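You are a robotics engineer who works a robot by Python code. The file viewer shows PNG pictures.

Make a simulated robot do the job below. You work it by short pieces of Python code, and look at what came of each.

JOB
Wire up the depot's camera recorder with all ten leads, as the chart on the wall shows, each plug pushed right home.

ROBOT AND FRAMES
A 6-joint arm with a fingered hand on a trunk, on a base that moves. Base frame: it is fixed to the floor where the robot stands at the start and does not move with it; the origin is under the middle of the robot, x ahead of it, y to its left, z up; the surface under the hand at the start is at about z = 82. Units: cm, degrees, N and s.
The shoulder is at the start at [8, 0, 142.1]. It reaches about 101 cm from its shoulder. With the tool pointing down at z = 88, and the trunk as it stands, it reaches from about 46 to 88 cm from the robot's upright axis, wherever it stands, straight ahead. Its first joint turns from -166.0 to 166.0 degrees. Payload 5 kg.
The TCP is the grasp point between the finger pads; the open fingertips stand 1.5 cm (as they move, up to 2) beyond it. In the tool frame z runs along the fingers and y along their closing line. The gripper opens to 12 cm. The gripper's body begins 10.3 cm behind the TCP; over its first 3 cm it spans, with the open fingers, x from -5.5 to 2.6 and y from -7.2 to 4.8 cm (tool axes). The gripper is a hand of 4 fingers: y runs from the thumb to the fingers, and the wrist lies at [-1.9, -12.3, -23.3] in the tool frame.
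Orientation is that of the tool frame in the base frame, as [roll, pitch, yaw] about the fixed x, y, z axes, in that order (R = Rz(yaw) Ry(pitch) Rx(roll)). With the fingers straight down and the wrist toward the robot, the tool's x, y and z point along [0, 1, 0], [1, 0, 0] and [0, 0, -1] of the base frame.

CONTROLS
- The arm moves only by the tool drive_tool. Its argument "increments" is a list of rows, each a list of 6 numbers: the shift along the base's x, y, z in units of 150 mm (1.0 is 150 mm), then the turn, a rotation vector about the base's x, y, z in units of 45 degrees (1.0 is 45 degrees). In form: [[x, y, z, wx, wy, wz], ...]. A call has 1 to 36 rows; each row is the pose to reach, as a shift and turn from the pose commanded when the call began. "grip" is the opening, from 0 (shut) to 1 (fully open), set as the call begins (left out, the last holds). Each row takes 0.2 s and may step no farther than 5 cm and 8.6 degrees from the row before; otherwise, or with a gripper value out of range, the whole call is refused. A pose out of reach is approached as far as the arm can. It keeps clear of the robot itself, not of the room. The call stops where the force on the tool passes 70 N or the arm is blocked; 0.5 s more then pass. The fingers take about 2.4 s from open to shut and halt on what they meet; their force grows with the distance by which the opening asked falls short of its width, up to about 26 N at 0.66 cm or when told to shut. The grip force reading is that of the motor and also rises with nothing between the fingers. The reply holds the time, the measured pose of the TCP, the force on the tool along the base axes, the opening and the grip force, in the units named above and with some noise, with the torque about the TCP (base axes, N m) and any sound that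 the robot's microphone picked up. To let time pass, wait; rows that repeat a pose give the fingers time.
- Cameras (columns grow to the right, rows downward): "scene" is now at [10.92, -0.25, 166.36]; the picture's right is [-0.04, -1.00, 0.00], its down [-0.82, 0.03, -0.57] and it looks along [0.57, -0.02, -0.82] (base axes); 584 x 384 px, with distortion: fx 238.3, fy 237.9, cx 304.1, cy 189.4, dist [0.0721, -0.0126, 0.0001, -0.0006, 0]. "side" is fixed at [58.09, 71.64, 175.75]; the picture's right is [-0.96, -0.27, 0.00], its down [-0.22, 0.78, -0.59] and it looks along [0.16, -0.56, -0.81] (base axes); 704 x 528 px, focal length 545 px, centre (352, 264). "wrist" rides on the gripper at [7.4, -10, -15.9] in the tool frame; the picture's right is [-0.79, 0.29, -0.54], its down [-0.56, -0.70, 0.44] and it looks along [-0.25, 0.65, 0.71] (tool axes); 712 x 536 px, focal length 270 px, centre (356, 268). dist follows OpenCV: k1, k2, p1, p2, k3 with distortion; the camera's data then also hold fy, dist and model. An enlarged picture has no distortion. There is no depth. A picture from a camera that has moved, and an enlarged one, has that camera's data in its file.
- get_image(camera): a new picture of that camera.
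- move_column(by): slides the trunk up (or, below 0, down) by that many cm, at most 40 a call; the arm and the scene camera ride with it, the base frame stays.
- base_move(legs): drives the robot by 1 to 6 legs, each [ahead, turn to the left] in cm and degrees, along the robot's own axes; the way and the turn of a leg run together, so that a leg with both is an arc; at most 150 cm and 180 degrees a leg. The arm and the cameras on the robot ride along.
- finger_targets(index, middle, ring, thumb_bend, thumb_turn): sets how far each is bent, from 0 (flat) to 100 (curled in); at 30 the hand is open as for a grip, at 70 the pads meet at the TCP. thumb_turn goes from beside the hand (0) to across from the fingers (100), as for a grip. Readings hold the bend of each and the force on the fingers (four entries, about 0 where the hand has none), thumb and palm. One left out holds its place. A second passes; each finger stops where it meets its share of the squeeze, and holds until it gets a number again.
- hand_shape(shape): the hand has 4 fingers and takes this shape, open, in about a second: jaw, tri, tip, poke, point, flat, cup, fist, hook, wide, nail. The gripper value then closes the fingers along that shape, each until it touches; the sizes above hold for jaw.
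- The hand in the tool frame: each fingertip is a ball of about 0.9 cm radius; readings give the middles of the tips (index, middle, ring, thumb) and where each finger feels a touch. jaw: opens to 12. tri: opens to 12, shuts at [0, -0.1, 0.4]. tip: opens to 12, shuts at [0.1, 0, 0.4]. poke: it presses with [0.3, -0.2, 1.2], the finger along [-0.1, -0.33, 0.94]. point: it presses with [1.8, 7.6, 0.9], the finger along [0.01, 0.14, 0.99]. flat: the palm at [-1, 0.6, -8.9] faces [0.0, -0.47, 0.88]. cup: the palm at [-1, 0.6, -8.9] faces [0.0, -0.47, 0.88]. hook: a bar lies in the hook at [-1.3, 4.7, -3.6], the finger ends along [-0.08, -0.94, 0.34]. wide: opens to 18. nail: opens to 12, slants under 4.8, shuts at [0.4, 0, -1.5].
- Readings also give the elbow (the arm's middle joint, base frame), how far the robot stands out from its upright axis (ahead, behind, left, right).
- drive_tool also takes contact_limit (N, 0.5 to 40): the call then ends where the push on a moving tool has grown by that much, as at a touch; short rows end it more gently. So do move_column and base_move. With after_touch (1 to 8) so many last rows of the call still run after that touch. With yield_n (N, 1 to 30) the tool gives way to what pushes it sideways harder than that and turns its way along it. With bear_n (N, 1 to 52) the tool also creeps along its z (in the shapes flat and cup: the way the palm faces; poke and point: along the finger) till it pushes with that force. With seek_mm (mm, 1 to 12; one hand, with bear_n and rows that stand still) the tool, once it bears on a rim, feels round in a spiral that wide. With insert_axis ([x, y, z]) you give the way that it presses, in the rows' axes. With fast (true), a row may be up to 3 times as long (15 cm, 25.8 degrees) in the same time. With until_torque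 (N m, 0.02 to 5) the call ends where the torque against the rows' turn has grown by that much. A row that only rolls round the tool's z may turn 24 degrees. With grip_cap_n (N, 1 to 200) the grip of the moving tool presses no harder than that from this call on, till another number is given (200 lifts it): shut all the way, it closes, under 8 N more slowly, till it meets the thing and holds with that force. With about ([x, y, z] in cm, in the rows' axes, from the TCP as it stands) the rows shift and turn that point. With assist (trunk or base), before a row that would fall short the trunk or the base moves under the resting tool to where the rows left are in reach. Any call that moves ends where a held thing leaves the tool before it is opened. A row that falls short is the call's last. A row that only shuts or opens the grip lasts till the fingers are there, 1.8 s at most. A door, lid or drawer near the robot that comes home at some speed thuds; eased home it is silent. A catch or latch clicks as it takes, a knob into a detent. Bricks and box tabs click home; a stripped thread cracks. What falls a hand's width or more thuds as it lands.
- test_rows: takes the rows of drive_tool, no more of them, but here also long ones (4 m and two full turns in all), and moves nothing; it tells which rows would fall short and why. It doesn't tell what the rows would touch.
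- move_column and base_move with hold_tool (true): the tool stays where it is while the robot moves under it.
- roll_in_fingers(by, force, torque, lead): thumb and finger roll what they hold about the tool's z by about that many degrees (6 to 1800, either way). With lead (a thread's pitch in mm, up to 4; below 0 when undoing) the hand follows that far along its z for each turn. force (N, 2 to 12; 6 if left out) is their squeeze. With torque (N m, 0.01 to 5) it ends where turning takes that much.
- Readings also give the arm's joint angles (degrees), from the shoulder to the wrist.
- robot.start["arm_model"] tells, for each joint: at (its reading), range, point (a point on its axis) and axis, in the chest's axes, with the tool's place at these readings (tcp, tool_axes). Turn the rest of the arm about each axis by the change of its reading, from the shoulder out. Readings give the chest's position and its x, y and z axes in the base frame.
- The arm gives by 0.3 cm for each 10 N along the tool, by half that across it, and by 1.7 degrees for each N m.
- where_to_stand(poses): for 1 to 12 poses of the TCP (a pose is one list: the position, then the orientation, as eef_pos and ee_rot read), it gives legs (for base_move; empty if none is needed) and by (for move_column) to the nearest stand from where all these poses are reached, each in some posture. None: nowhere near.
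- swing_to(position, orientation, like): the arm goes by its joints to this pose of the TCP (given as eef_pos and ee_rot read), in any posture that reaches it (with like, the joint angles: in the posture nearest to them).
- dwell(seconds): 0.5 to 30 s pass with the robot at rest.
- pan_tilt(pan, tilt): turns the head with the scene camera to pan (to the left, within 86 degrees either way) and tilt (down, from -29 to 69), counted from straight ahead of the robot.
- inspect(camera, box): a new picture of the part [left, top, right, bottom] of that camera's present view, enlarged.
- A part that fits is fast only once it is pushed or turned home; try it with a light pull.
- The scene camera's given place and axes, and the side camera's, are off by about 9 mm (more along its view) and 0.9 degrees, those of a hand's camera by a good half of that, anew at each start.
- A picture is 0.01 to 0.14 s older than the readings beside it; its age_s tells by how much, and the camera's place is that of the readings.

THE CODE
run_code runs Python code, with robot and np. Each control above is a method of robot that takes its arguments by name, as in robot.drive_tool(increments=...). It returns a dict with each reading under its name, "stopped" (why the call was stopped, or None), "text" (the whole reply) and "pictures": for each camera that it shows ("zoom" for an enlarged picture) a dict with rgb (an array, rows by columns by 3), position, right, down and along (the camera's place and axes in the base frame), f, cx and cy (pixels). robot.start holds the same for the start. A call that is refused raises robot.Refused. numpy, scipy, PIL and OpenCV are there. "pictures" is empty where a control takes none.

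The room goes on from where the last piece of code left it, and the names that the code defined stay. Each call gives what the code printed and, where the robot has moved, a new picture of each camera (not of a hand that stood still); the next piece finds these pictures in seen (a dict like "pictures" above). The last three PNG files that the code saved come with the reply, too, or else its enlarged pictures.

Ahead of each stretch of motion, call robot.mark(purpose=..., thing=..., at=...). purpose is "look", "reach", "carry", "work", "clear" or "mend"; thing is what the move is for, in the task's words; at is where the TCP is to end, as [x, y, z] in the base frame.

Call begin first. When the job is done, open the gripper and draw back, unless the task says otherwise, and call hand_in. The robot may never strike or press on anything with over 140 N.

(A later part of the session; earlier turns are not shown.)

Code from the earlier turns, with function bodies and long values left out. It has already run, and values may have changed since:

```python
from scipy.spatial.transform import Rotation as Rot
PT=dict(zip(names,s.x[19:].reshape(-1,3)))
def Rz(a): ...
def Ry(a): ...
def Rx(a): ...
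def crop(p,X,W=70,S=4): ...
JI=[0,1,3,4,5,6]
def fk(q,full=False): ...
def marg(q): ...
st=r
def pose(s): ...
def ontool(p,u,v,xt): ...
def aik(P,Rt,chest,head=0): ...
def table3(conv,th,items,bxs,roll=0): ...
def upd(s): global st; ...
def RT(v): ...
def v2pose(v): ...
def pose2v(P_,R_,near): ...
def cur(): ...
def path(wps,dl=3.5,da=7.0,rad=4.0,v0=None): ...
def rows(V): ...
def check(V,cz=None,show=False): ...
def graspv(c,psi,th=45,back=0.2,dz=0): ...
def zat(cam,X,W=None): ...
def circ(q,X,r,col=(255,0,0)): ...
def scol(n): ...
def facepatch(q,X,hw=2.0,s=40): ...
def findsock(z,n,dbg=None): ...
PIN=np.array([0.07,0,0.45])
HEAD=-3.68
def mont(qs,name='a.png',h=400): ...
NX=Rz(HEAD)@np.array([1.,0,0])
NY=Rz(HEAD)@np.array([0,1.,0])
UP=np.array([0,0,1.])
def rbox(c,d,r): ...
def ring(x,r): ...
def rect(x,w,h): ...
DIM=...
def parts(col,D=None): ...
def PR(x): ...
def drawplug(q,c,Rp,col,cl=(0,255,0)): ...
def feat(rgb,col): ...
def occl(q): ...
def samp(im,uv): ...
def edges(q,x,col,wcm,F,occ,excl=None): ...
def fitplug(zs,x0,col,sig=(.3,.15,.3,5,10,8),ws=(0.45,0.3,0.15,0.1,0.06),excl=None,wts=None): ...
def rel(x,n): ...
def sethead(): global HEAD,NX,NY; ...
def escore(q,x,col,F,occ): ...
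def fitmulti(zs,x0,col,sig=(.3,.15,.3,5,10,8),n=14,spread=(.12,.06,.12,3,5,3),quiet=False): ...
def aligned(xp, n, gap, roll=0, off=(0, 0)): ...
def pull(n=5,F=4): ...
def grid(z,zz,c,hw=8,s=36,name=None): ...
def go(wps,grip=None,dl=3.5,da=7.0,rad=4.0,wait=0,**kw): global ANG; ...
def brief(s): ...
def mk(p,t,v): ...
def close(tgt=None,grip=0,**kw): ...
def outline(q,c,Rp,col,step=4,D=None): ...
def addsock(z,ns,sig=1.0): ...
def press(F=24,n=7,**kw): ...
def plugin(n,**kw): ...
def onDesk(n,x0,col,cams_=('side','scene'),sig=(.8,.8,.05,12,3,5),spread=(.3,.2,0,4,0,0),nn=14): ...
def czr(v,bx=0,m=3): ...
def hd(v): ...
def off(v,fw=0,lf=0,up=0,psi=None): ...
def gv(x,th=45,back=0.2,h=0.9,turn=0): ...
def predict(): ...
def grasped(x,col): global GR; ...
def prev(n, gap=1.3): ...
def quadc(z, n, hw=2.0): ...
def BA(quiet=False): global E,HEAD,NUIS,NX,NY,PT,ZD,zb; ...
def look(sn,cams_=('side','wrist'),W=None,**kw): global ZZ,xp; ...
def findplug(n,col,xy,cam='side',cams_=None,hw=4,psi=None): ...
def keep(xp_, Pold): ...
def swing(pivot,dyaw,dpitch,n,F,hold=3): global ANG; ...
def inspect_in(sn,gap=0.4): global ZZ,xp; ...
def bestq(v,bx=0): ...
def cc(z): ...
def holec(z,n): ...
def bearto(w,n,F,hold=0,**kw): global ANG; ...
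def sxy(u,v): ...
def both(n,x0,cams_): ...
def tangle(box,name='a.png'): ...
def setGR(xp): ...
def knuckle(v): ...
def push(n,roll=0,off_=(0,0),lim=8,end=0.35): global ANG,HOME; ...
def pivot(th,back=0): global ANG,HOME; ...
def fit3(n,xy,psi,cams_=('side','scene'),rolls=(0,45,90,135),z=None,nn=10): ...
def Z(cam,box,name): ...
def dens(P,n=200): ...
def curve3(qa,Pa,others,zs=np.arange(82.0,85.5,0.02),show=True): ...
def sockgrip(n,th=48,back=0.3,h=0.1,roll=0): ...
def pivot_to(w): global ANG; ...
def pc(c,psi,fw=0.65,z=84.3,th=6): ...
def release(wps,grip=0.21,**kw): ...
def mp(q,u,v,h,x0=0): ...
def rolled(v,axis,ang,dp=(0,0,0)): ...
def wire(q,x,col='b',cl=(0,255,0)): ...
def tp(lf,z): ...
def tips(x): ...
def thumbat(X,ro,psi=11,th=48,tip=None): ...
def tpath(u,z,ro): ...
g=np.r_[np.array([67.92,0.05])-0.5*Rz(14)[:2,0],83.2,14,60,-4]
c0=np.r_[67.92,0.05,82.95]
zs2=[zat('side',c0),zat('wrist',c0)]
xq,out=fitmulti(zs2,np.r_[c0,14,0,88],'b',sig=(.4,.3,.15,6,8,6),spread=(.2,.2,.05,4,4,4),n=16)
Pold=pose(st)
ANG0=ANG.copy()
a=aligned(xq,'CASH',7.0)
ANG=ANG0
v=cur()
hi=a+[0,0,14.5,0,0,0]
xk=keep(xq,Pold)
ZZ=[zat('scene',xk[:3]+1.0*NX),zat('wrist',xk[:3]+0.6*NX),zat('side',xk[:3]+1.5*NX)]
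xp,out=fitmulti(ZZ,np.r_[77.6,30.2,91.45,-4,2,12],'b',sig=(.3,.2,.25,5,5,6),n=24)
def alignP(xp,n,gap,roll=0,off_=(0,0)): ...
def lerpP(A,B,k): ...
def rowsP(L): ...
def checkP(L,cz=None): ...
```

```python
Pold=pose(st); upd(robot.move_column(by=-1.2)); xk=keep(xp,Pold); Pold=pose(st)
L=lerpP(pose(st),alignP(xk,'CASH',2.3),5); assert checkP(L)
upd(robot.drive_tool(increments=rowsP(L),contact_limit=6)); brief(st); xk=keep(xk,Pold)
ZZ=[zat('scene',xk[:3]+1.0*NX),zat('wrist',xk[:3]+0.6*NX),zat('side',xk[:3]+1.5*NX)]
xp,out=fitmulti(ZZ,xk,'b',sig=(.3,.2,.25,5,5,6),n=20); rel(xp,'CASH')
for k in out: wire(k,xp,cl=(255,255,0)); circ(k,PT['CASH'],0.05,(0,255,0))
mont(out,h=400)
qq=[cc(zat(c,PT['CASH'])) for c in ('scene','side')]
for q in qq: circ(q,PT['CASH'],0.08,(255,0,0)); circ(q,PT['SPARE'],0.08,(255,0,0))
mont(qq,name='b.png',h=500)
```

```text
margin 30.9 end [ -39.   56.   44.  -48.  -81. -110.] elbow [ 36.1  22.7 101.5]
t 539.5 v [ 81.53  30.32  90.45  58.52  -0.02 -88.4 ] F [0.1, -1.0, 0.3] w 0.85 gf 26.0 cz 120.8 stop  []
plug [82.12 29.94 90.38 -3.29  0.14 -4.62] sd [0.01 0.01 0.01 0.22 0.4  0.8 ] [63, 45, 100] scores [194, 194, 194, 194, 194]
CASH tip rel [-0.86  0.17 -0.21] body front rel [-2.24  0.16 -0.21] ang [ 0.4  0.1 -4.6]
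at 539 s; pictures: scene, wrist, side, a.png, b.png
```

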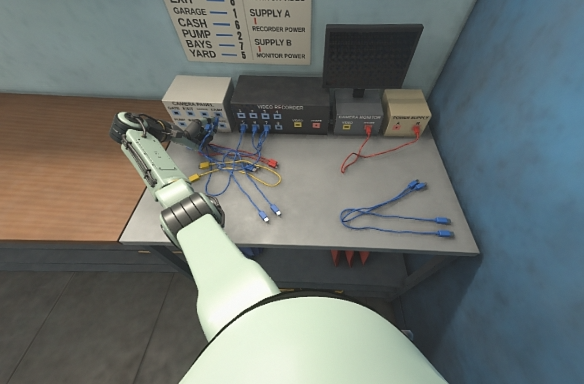

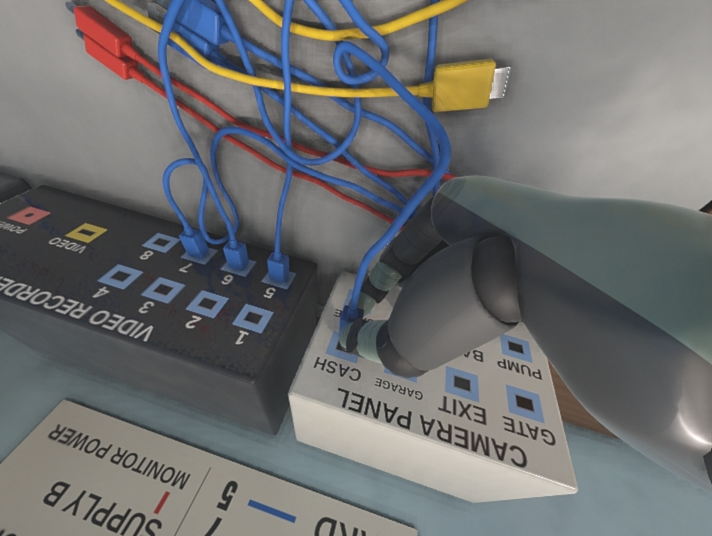

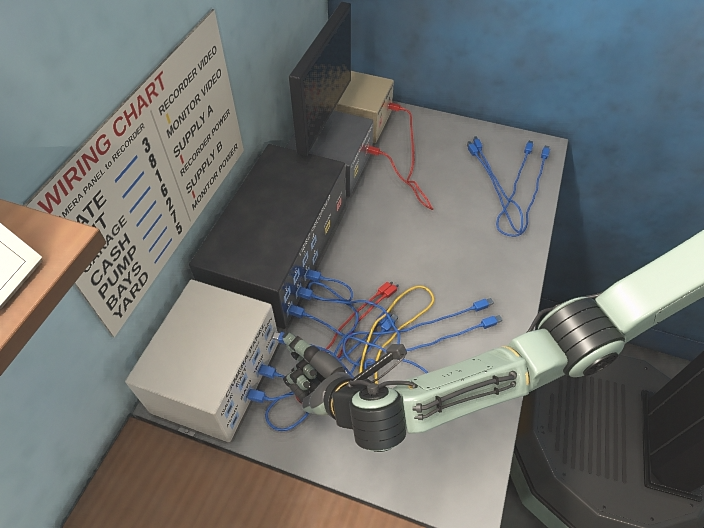

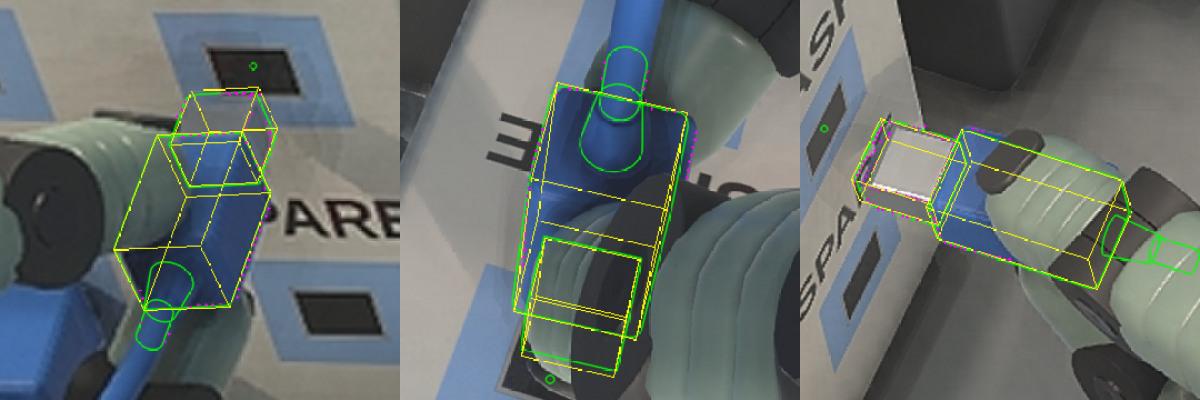

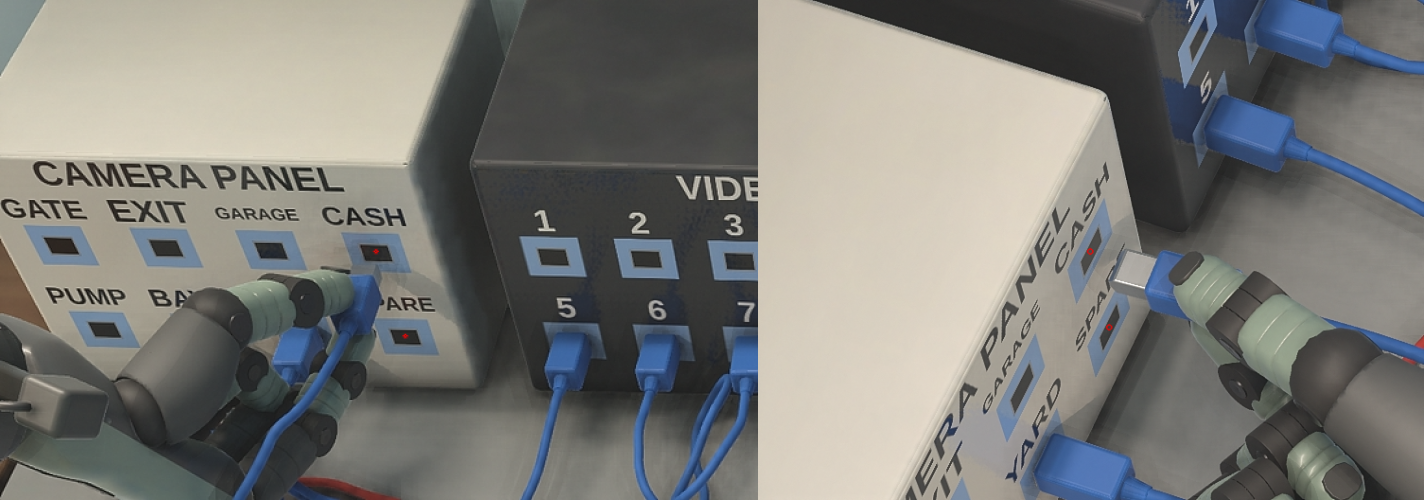

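```python
def pushP(n,off_=(0,0),lim=8,end=0.35,roll=0):
    global HOMEP
    nl=DIM[scol(n)]['nl']; a=alignP(xp,n,nl+0.45,roll,off_); b=alignP(xp,n,end,roll,off_); HOMEP=alignP(xp,n,0,roll,off_)
    robot.mark(purpose='work',thing='push plug home in '+n,at=[float(t) for t in HOMEP[0]])
    L=lerpP(pose(st),a,2)+lerpP(a,b,5); assert checkP(L)
    upd(robot.drive_tool(increments=rowsP(L),contact_limit=lim)); brief(st); return tohome()
def tohome():
    P_,R_=pose(st); d=Rz(HEAD).T@((P_+R_@PIN)-(HOMEP[0]+HOMEP[1]@PIN)); print('to home',d.round(2)); return d
def pressP(F=24,n=7,**kw):
    upd(robot.drive_tool(increments=[[0]*6]*n,bear_n=F,insert_axis=list(NX),**kw)); brief(st); tohome(); print(st['finger forces']); return 'heard' in st['text']
xp[5]=-3.0
d=pushP('CASH',off_=(0.03,-0.04))
```

```text
margin 33.9 end [ -37.   60.   38.  -46.  -78. -108.] elbow [ 37.4  22.6 103.5]
t 541.4 v [ 82.6   30.24  90.62  21.16  37.5  -86.22] F [-3.7, 0.9, -0.5] w 0.9 gf 25.9 cz 120.8 stop stopped in row 7: the force on the tool changed by as much as was asked; the commanded pose now lies on the ro []
to home [-1.16  0.11 -0.02]
at 541 s; pictures: scene, wrist, side
```

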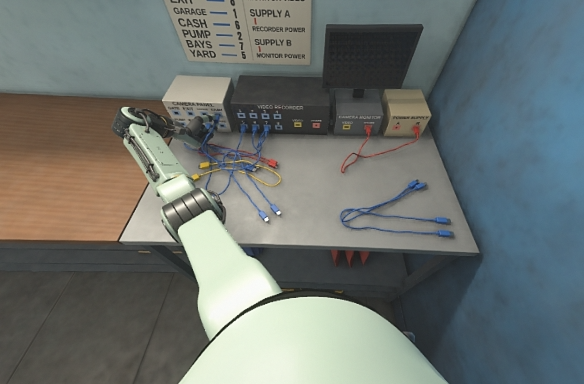

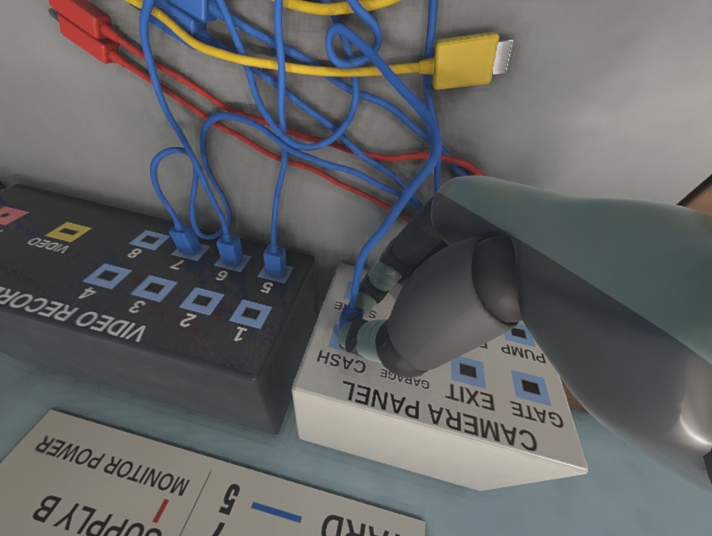

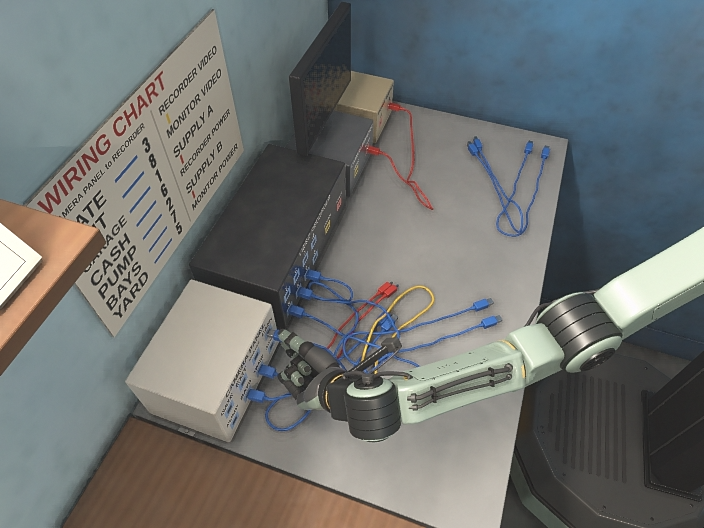

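```python
x0=np.r_[PT['CASH']-(1.4+1.25)*NX,HEAD,0,0]
ZZ=[zat('scene',x0[:3]+1.5*NX,W=40),zat('wrist',x0[:3]+0.6*NX),zat('side',x0[:3]+1.5*NX,W=60)]
xp,out=fitmulti(ZZ,x0,'b',sig=(.3,.2,.25,5,5,6),n=20); rel(xp,'CASH')
mont(out,h=400); mont([crop(cc(ZZ[0]),PT['CASH']-NX,150,1.6),crop(cc(ZZ[2]),PT['CASH']-NX,150,1.6)],name='b.png',h=520); print(st['finger forces'],st['fingertips'])
```

```text
plug [83.09 29.72 90.59 -0.06 -1.16  2.18] sd [0.01 0.01 0.01 0.28 0.32 0.75] [111, 4, 95] scores [206, 205, 204, 199, 180]
CASH tip rel [ 0.12  0.17 -0.05] body front rel [-1.25  0.08 -0.03] ang [ 3.6 -1.2  2.2]
[25.0, 0.0, 0.0, 0.0, 24.3, 0.0] [[0.25, 1.2, 0.53], [-1.07, -0.33, -6.91], [-3.31, -0.56, -7.8], [0.12, -1.36, 0.34]]
at 541 s; pictures: a.png, b.png
```

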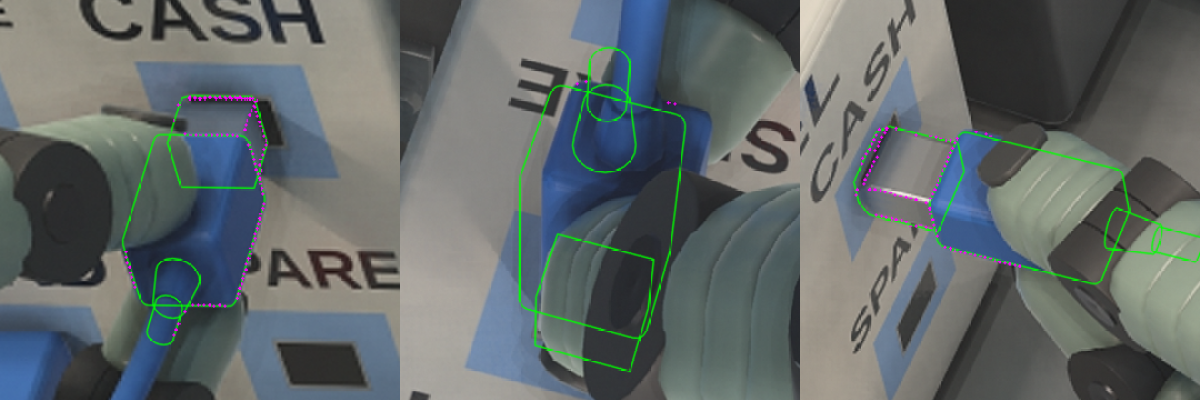

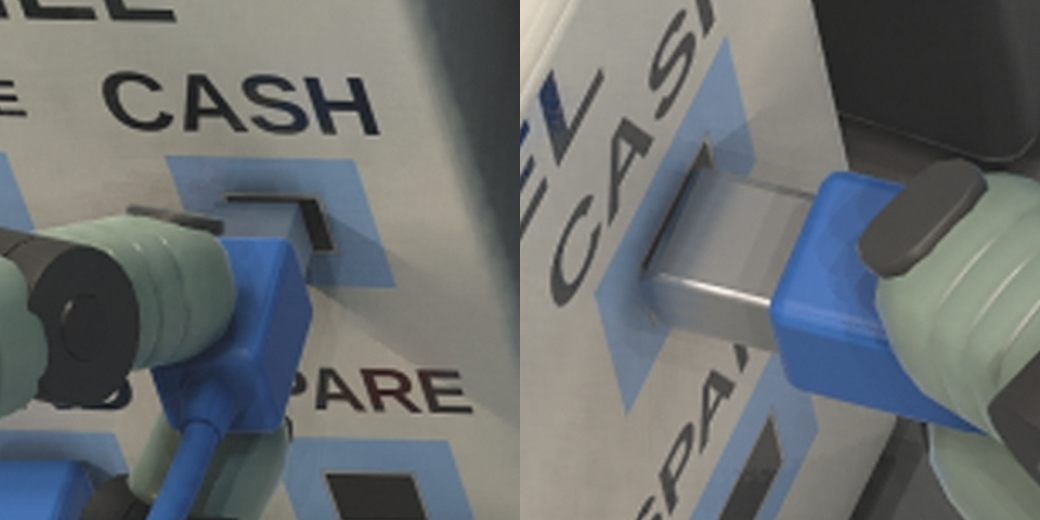

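```python
def shiftP(A,d,yaw=0,pitch=0,roll=0,about=None):
    dR=Rz(HEAD)@Rz(yaw)@Ry(-pitch)@Rx(roll)@Rz(HEAD).T; c=A[0]+A[1]@PIN if about is None else about
    return c+dR@(A[0]-c)+Rz(HEAD)@np.array(d,float),dR@A[1]
A0=pose(st); tip=PT['CASH']
A1=shiftP(A0,[-0.35,-0.1,0.03],yaw=-1.5,about=tip); A2=shiftP(A0,[-0.25,-0.24,0.06],yaw=-3,about=tip); A3=shiftP(A2,[1.15,0,0])
L=[A1,A2]+lerpP(A2,A3,4); assert checkP(L)
upd(robot.drive_tool(increments=rowsP(L),contact_limit=9)); brief(st); tohome()
x0=np.r_[PT['CASH']-(1.4+0.6)*NX,HEAD,0,0]
ZZ=[zat('scene',x0[:3]+1.5*NX,W=40),zat('side',x0[:3]+1.5*NX,W=60)]
xp,out=fitmulti(ZZ,x0,'b',sig=(.4,.2,.25,5,5,6),n=20,spread=(.3,.1,.1,3,3,3)); rel(xp,'CASH')
mont([crop(cc(z),PT['CASH']-NX,150,1.6) for z in ZZ],name='b.png',h=520)
```

```text
margin 26.8 end [ -38.   64.   29.  -48.  -77. -102.] elbow [ 38.3  23.5 106.5]
t 543.1 v [ 82.75  30.06  90.65  16.34  39.13 -85.88] F [-0.8, 1.2, -1.3] w 0.89 gf 25.8 cz 120.77 stop stopped in row 6: the force on the tool changed by as much as was asked; the commanded pose now lies on the ro []
to home [-1.   -0.06  0.01]
plug [83.29 29.6  90.59 -2.46 -5.21  3.22] sd [0.01 0.01 0.01 0.34 0.36 1.02] [103, 80] scores [161, 160, 160, 158, 141]
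CASH tip rel [ 0.33 -0.05 -0.25] body front rel [-1.05 -0.08 -0.13] ang [ 1.2 -5.2  3.2]
at 543 s; pictures: scene, wrist, side, b.png
```

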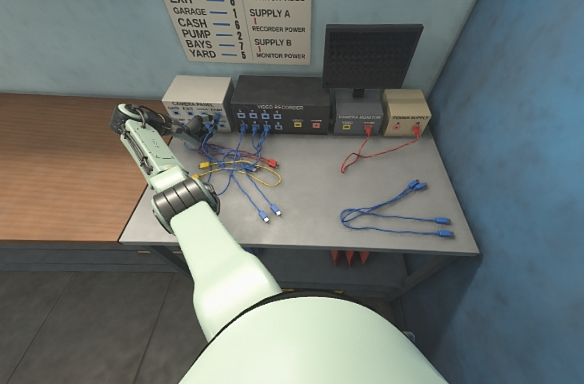

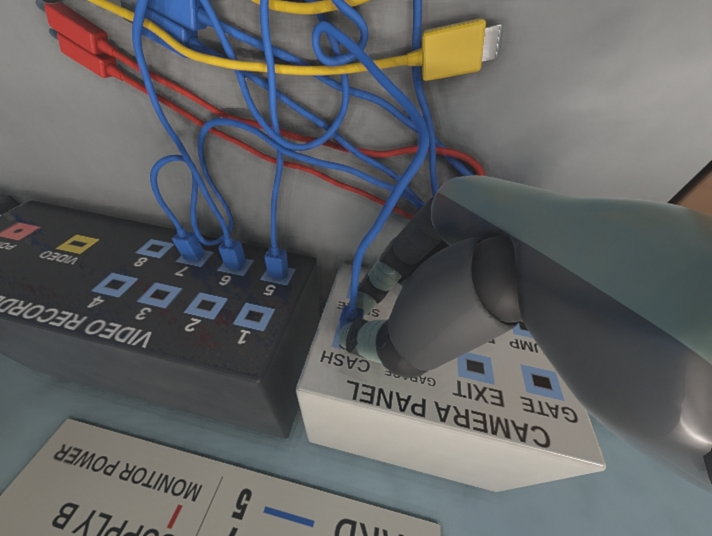

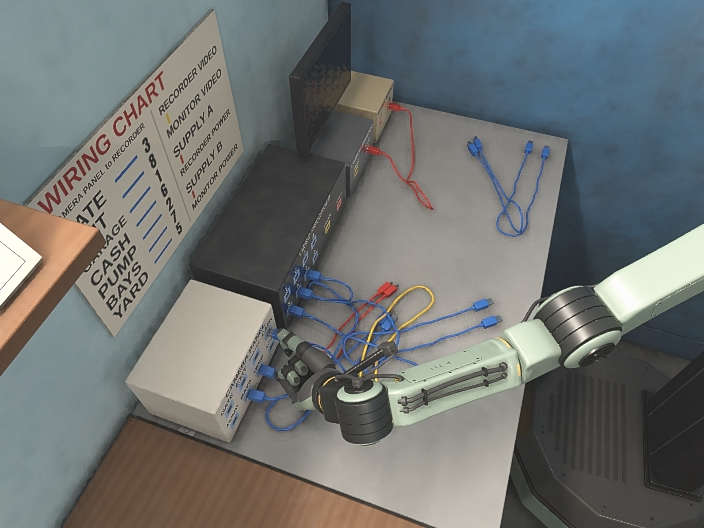

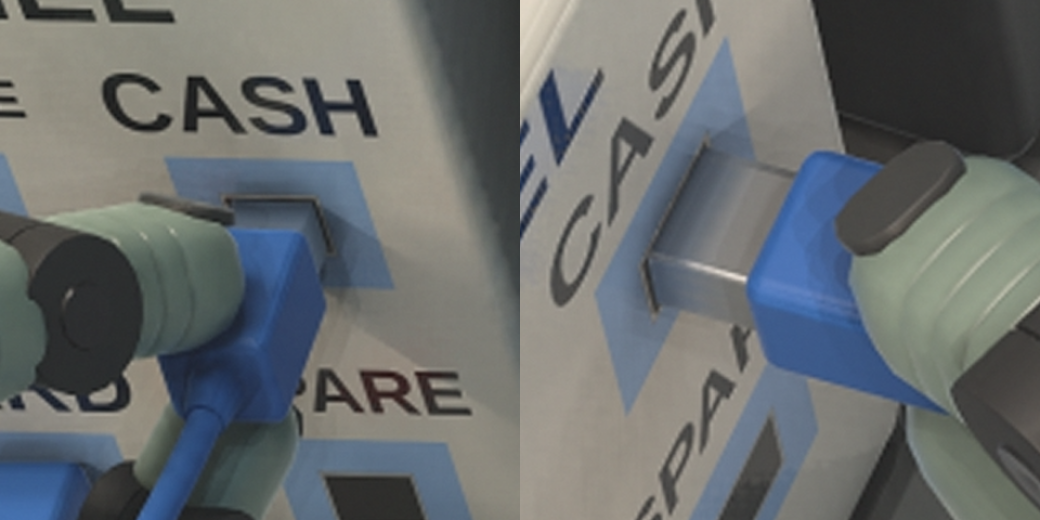

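```python
def bearP(B,n,F,hold=0,**kw):
    L=lerpP(pose(st),B,n)+[B]*hold; assert checkP(L)
    upd(robot.drive_tool(increments=rowsP(L),bear_n=F,insert_axis=list(NX),**kw)); brief(st); tohome(); print(st['finger forces'],st['ft_torque']); return 'heard' in st['text']
def seeP(n,gap,cams_=('scene','side')):
    global xp,ZZ
    x0=np.r_[PT[n]-(1.4+gap)*NX,HEAD,0,0]
    ZZ=[zat(c,x0[:3]+(1.5 if c!='wrist' else 0.6)*NX,W={'scene':40,'side':60,'wrist':None}[c]) for c in cams_]
    xp,out=fitmulti(ZZ,x0,scol(n),sig=(.4,.2,.25,5,5,6),n=20,spread=(.3,.1,.1,3,3,3)); rel(xp,n)
    mont([crop(cc(z),PT[n]-NX,150,1.6) if z['cam']!='wrist' else o for z,o in zip(ZZ,out)],name='b.png',h=480)
h=bearP(shiftP(pose(st),[0,0.03,0],pitch=3.5,roll=-3,yaw=-0.5,about=PT['CASH']+0.2*NX),4,8,2)
seeP('CASH',0.7)
```

```text
margin 25.9 end [-39.  63.  28. -53. -76. -99.] elbow [ 37.5  23.9 105.6]
t 544.4 v [ 83.28  30.14  90.49 -74.3  129.08 -87.94] F [-2.6, 2.4, -1.9] w 0.9 gf 26.1 cz 120.77 stop  ['mean force: [-3.05, 1.36, -2.3]']
to home [-0.48  0.06 -0.15]
[25.7, 0.1, 0.0, 0.0, 24.0, 0.1] [0.05, 0.1, 0.0]
plug [83.67 29.62 90.42 -3.6   1.97 -0.05] sd [0.01 0.01 0.01 0.32 0.48 0.94] [83, 85] scores [175, 174, 173, 171, 167]
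CASH tip rel [ 0.71 -0.06 -0.08] body front rel [-0.67 -0.07 -0.13] ang [ 0.1  2.  -0.1]
at 544 s; pictures: scene, wrist, side, b.png
```

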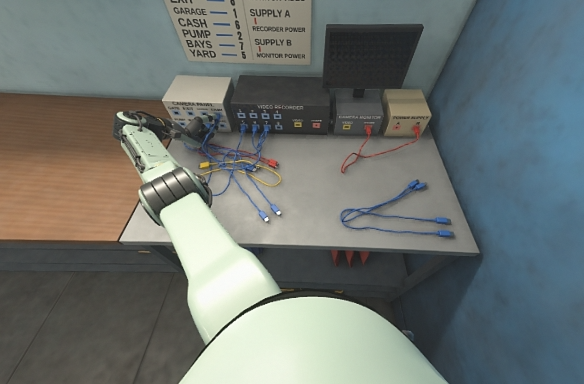

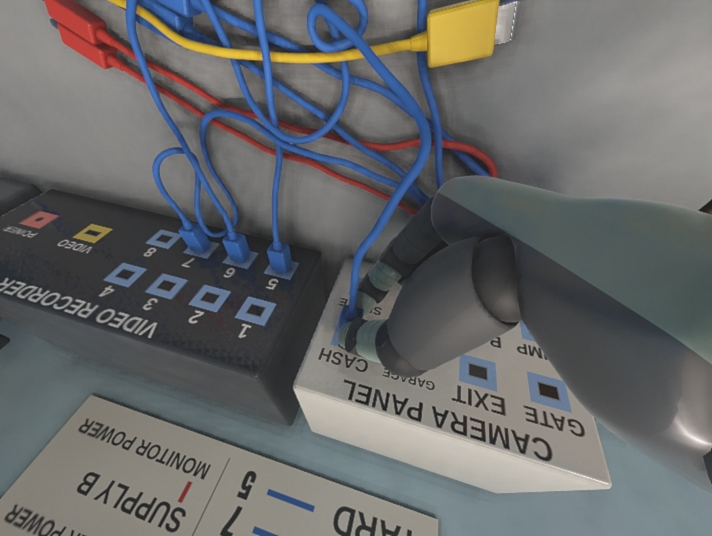

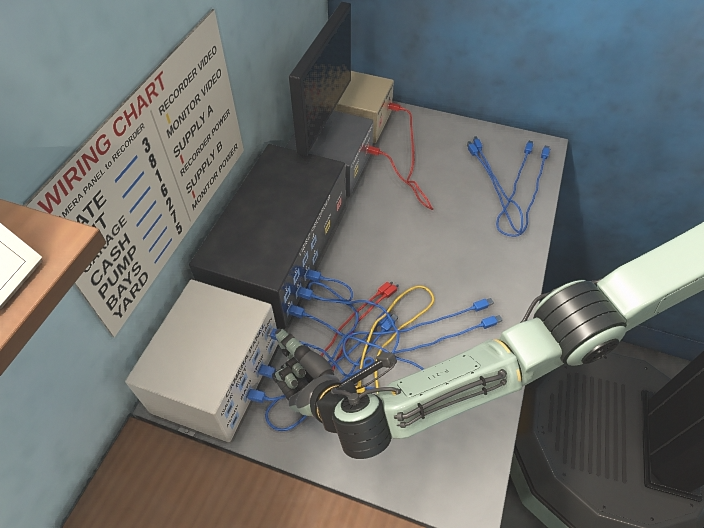

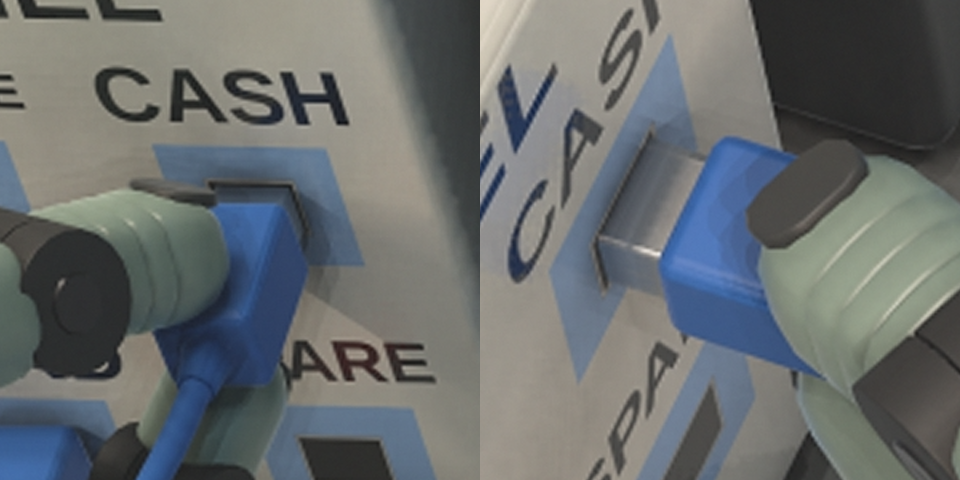

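```python
def pullP(n=5,F=3):
    P0=pose(st)[0]; upd(robot.drive_tool(increments=[[0]*6]*n,bear_n=F,insert_axis=list(-NX))); brief(st); print('pull adv',(Rz(HEAD).T@(pose(st)[0]-P0)).round(2))
h=pressP(25,8)
if h:
    robot.mark(purpose='work',thing='light pull on plug in CASH',at=st['eef_pos']); pullP(5,3)
seeP('CASH',0.1)
```

```text
t 545.1 v [ 83.46  30.23  90.45 -72.71 127.39 -87.86] F [-10.2, 1.9, -1.9] w 0.91 gf 25.3 cz 120.7 stop  ['mean force: [-7.38, 1.37, -2.53]']
to home [-0.31  0.16 -0.19]
[26.8, 0.1, 0.0, 0.0, 25.1, 0.1]
plug [83.99 29.7  90.48 -3.06 13.11  0.43] sd [0.01 0.01 0.02 0.46 0.61 1.19] [57, 65] scores [119, 118, 118, 118, 117]
CASH tip rel [0.95 0.06 0.52] body front rel [-0.39  0.05  0.21] ang [ 0.6 13.1  0.4]
at 545 s; pictures: scene, wrist, side, b.png
```

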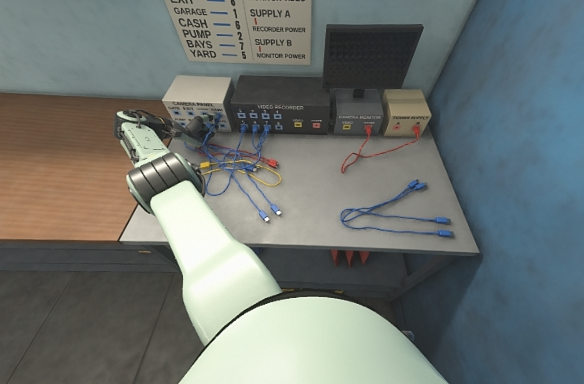

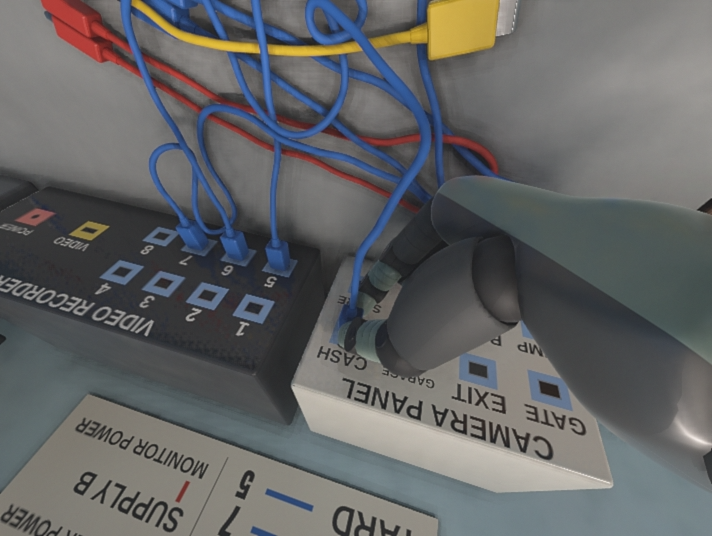

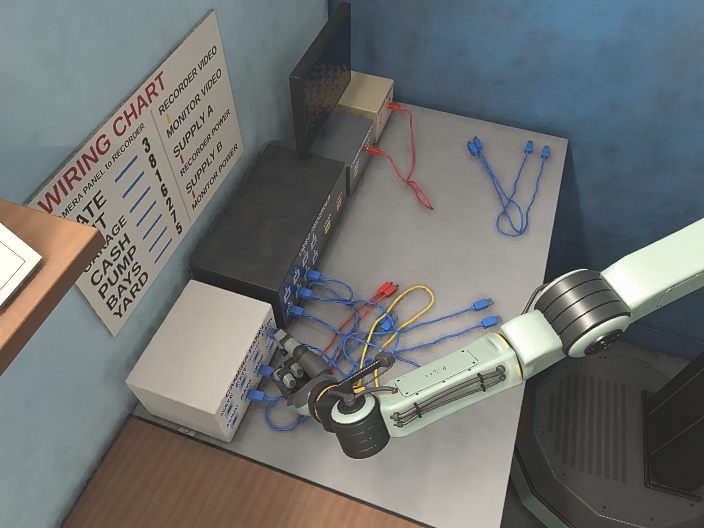

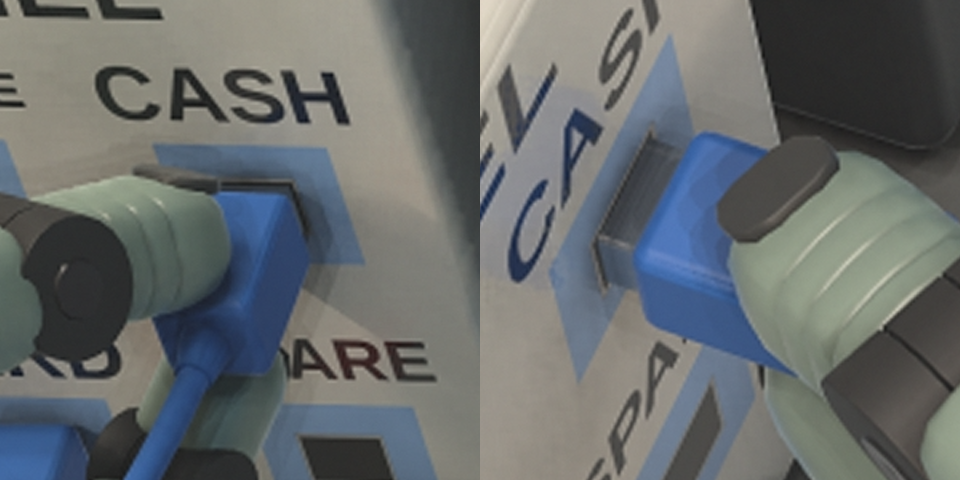

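```python
print(st['text'][:1500]); print(st['joint angles'])
for cz in (120.7,117,114,111): checkP([shiftP(pose(st),[1.3,0,0])],cz)
```

```text
time_s: 545.1
eef_pos: [83.13, 30.55, 90.44]
ee_rot: [-88.7, 1.7, -125.3]
wrist_force: [-10.2, 1.9, -1.9]
mean force: [-7.38, 1.37, -2.53]
ft_torque: [0.0, 0.06, -0.07]
width: 0.91
grip_force: 25.3
shape: tip
bend: [67.0, 100.0, 100.0, 66.0, 100.0]
finger forces: [26.8, 0.1, 0.0, 0.0, 25.1, 0.1]
fingertips: [[0.25, 1.2, 0.53], [-1.07, -0.33, -6.91], [-3.31, -0.56, -7.8], [0.23, -1.41, 0.34]]
touch: [[0.35, 0.66, 0.49], -, -, [0.18, -0.75, 0.29]]
joint angles: [-38.5, 70.1, 0.0, 12.2, -54.7, -71.4, -92.0]
elbow: [39.03, 24.51, 110.72]
out of reach, approached as far as the arm can: row 2 (row 2: the arm is stretched; short by 0.0 cm and 0.0 degrees)
joints allow a turn about the tool's z of: [0.0, 0.0]
trunk travel left (down, up): [-48.7, 35.3]
robot x, y, heading: [-0.15, -0.2, -0.1]
stands out: [85.0, 29.6, 51.7, 33.8]
chest position: [-0.11, -0.07, 120.7]
chest axes: [[1.0, 0.0004, 0.0009], [-0.0004, 1.0, -0.0005], [-0.0009, 0.0005, 1.0]]
head pan, tilt: [-2.1, 55.2]
[-38.5, 70.1, 0.0, 12.2, -54.7, -71.4, -92.0]
unreachable [84.427 30.467 90.44 ]
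unreachable [84.427 30.467 90.44 ]
margin 20.0 end [ -38.   71.   22.  -52.  -77. -101.] elbow [ 39.2  24.4 104.4]
margin 25.6 end [ -38.   71.   28.  -52.  -81. -105.] elbow [ 39.2  24.3 101.2]
at 545 s; pictures: none, as the robot has not moved
```

```python
robot.mark(purpose='work',thing='push plug home in CASH',at=st['eef_pos'])
upd(robot.move_column(by=-8,hold_tool=True)); brief(st); tohome(); print(st['joint angles'])
h=pressP(25,8)
if h:
    robot.mark(purpose='work',thing='light pull on plug in CASH',at=st['eef_pos']); pullP(5,3)
seeP('CASH',0.1)
```

```text
t 550.7 v [ 83.7   30.06  90.55 -69.72 124.5  -88.06] F [-7.8, 3.0, -2.2] w 0.91 gf 26.0 cz 120.54 stop  []
to home [-0.06  0.01 -0.09]
[-38.4, 69.7, 0.0, 13.9, -54.3, -72.1, -93.1]
t 551.1 v [ 83.8   30.21  90.47 -71.16 126.25 -88.14] F [-9.0, 1.2, -0.9] w 0.91 gf 26.2 cz 120.54 stop  []
to home [ 0.04  0.15 -0.17]
[26.6, 0.0, 0.0, 0.0, 25.0, 0.0]
plug [84.18 29.6  90.44 -4.02 -1.34  0.32] sd [0.01 0.01 0.01 0.37 0.36 1.15] [97, 65] scores [148, 145, 142, 141, 140]
CASH tip rel [ 1.23 -0.07 -0.22] body front rel [-0.15 -0.07 -0.18] ang [-0.4 -1.3  0.3]
at 551 s; pictures: scene, wrist, side, b.png
```

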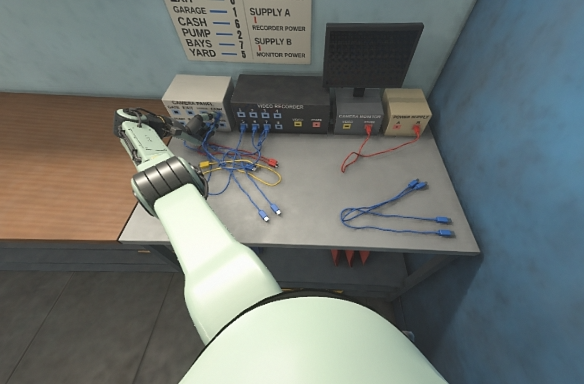

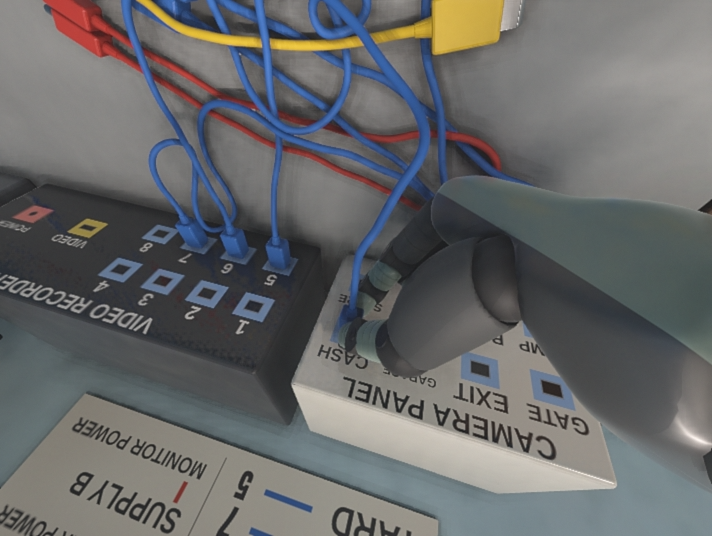

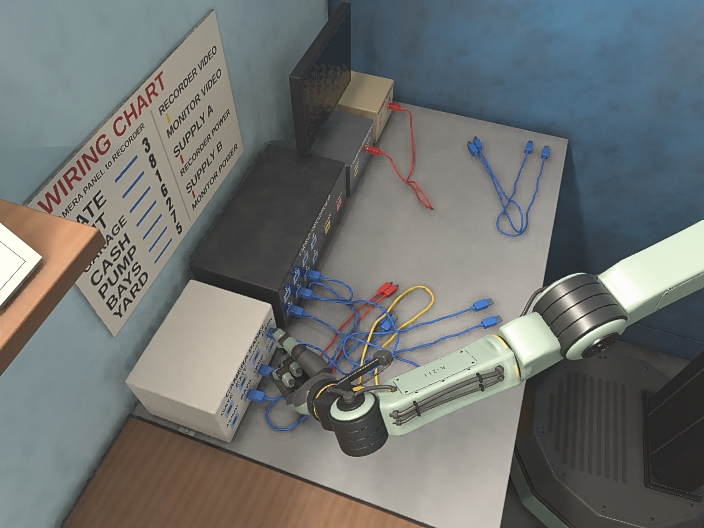

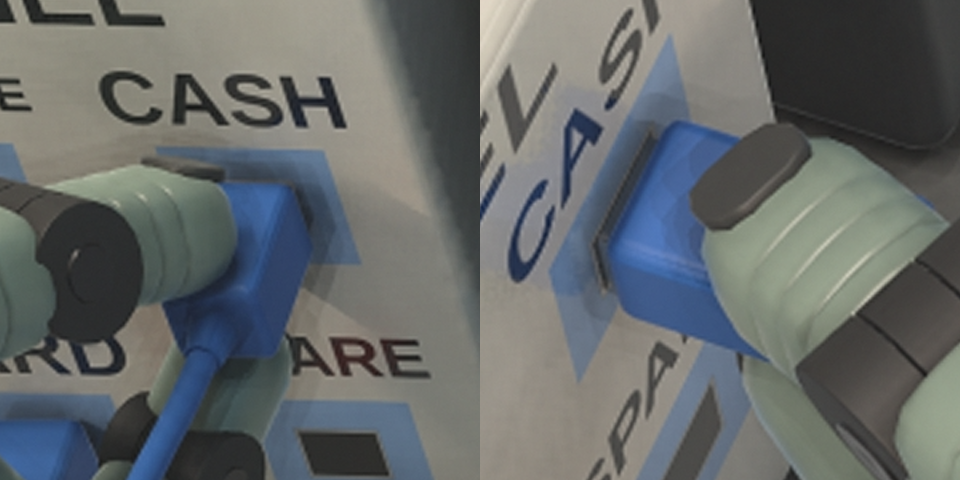

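```python
print(st['text'][:700])
for yw in (-5,0,4,6,8):
    print(yw,end=' '); checkP([shiftP(pose(st),[1.0,0,0],yaw=yw)])
for ro in (3,5):
    print('roll',ro,end=' '); checkP([shiftP(pose(st),[1.0,0,0],yaw=4,roll=ro)])
```

```text
time_s: 551.1
eef_pos: [83.47, 30.52, 90.46]
ee_rot: [-88.9, 1.5, -124.9]
wrist_force: [-9.0, 1.2, -0.9]
ft_torque: [0.01, 0.07, -0.02]
width: 0.91
grip_force: 26.2
shape: tip
bend: [67.0, 100.0, 100.0, 66.0, 100.0]
finger forces: [26.6, 0.0, 0.0, 0.0, 25.0, 0.0]
fingertips: [[0.25, 1.2, 0.53], [-1.07, -0.33, -6.91], [-3.31, -0.56, -7.8], [0.04, -1.33, 0.29]]
touch: [[0.27, 0.73, 0.55], -, -, [0.08, -0.63, 0.31]]
joint angles: [-38.3, 68.8, 0.0, 16.0, -53.9, -72.5, -94.5]
elbow: [38.78, 24.53, 109.31]
out of reach, approached as far as the arm can: row 1 (row 1: the arm is stretched; short by 0.0 cm and 0.0 degrees)
joints allow a turn about the tool's z of: [90.0, 0.0]
trunk travel left (do
-5 unreachable [84.497 30.484 90.46 ]
0 unreachable [84.468 30.456 90.46 ]
4 margin 25.8 end [ -37.   63.   28.  -52.  -72. -103.] elbow [ 38.1  23.2 105.6]
6 margin 32.9 end [ -37.   60.   35.  -50.  -73. -107.] elbow [ 37.4  22.5 103.4]
8 margin 38.1 end [ -37.   57.   40.  -49.  -73. -111.] elbow [ 36.9  21.9 101.8]
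roll 3 margin 31.0 end [ -37.   61.   33.  -49.  -73. -104.] elbow [ 37.8  22.7 104.4]
roll 5 margin 33.9 end [ -37.   60.   36.  -47.  -73. -105.] elbow [ 37.7  22.4 103.7]
at 551 s; pictures: none, as the robot has not moved
```

```python
B=shiftP(pose(st),[0,-0.05,0.05],yaw=7,roll=1.5)
L=[shiftP(pose(st),[-0.1,0,0.02],yaw=3.5,roll=0.7),shiftP(pose(st),[-0.1,-0.05,0.05],yaw=7,roll=1.5)]
upd(robot.drive_tool(increments=rowsP(L))); brief(st); print(st['joint angles'])
h=pressP(25,8); print([l for l in st['text'].split('\n') if 'reach' in l or 'joint angles' in l])
if h:
    robot.mark(purpose='work',thing='light pull on plug in CASH',at=st['eef_pos']); pullP(5,3)
seeP('CASH',0.1)
```

```text
t 552.1 v [ 83.91  29.97  90.42 -31.48  93.57 -86.79] F [-5.3, 2.4, -1.4] w 0.91 gf 25.8 cz 120.74 stop  ['heard: snap']
[-37.3, 55.1, 0.0, 45.1, -47.5, -75.3, -111.1]
t 553.8 v [ 84.03  30.19  90.56 -33.83  95.52 -86.89] F [-24.8, 1.7, -2.0] w 0.96 gf 25.9 cz 120.62 stop  ['mean force: [-20.18, 2.12, -1.38]']
to home [ 0.27  0.15 -0.08]
[29.7, 0.0, 0.1, 0.0, 29.1, 0.0]
['joint angles: [-37.2, 56.8, 0.0, 41.3, -48.0, -74.3, -109.4]']
plug [84.36 29.59 90.45 -4.14  0.61  1.2 ] sd [0.01 0.01 0.01 0.37 0.56 1.24] [62, 71] scores [142, 141, 141, 140, 139]
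CASH tip rel [ 1.41 -0.08 -0.11] body front rel [ 0.03 -0.06 -0.12] ang [-0.5  0.6  1.2]
at 554 s; pictures: scene, wrist, side, b.png
```

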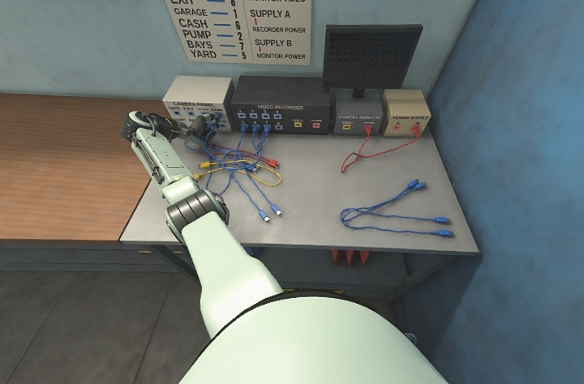

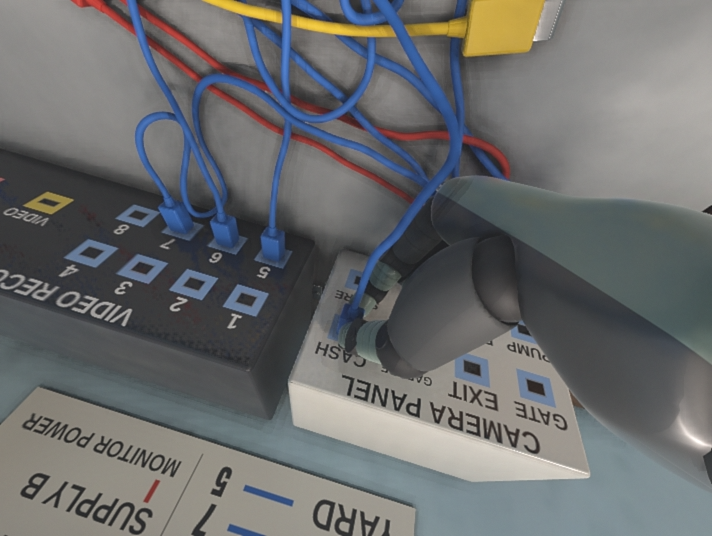

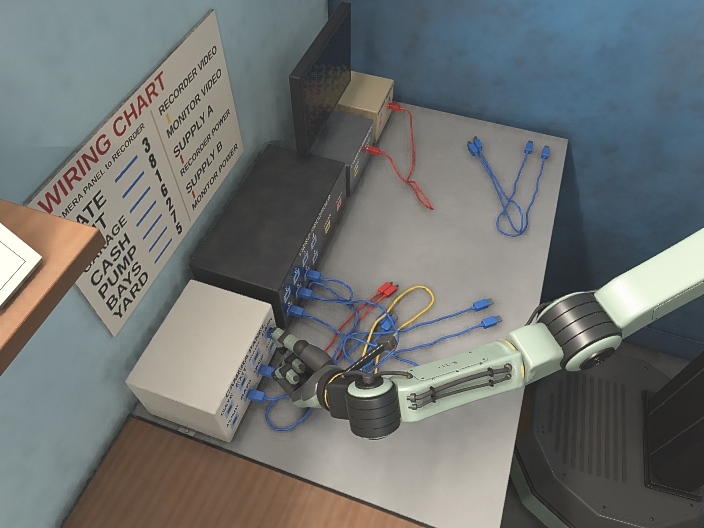

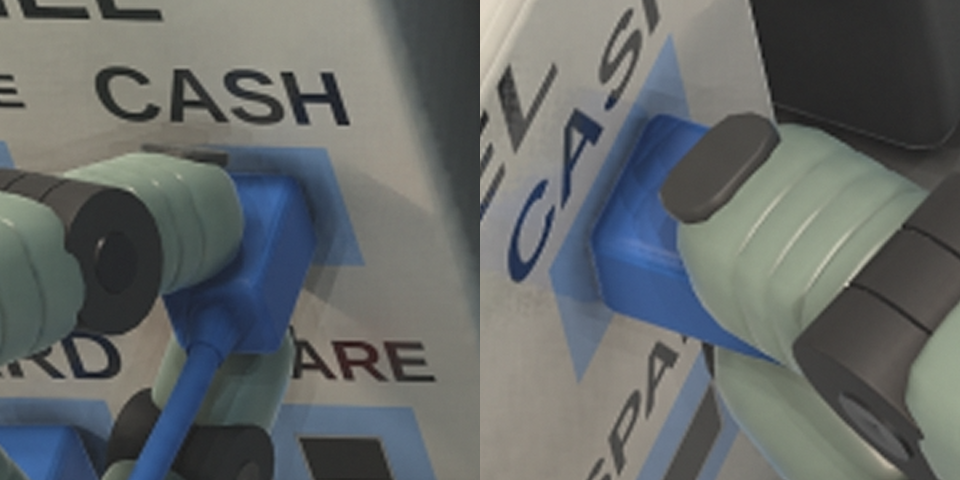

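```python
robot.mark(purpose='work',thing='light pull on plug in CASH',at=st['eef_pos']); pullP(6,3)
A0=pose(st); A1=shiftP(A0,[-2.2,2.6,0.2]); A2=shiftP(A0,[-6.0,7.5,1.0],roll=3); A3=shiftP(A0,[-8.5,9.0,6.0],roll=12)
L=[A0]*3+lerpP(A0,A1,3)+lerpP(A1,A2,3)+lerpP(A2,A3,3); assert checkP(L)
robot.mark(purpose='clear',thing='plugged lead',at=[float(t) for t in A3[0]])
upd(robot.drive_tool(increments=rowsP(L),grip=0.2,contact_limit=6)); brief(st)
```

```text
t 555.2 v [ 83.71  29.69  90.55 -33.3   95.19 -86.69] F [6.2, -0.6, -2.7] w 0.86 gf 25.7 cz 120.69 stop  ['mean force: [-1.75, 1.44, -1.71]']
pull adv [-0.29 -0.52 -0.01]
margin 27.9 end [ -46.   54.   60.  -43.  -87. -107.] elbow [ 32.7  25.4 100.2]
t 564.5 v [ 75.44  39.5   96.56 -10.6   72.65 -75.21] F [0.3, -0.1, 0.3] w 2.54 gf 0.1 cz 120.67 stop  []
at 564 s; pictures: scene, wrist, side
```

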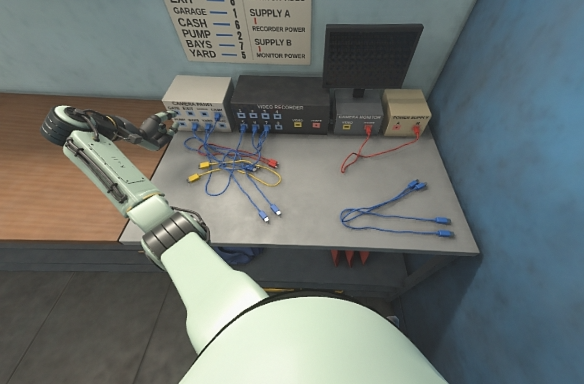

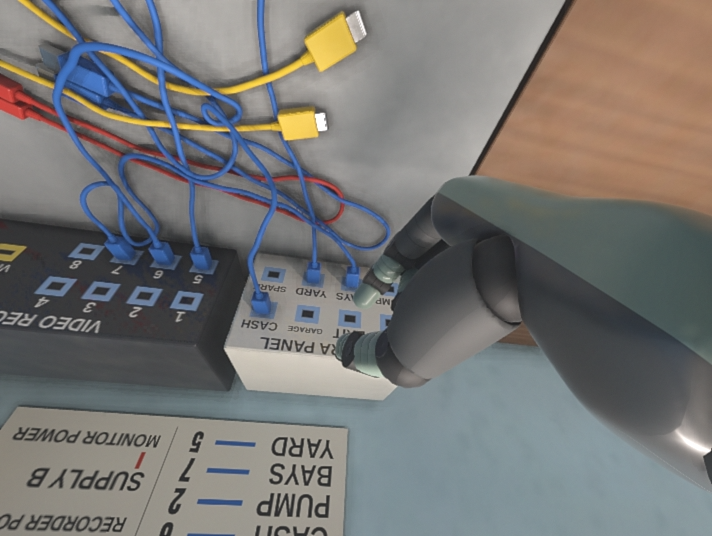

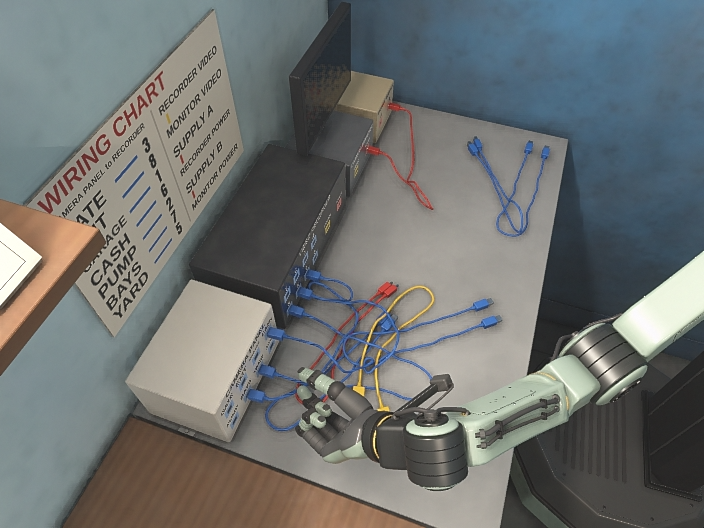

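```python
Z('wrist',[0,0,260,196],'w.png'); Z('wrist',[190,60,420,233],'w2.png'); Z('scene',[175,128,295,207],'c.png')
```

```text
at 564 s; pictures: w.png, w2.png, c.png
```

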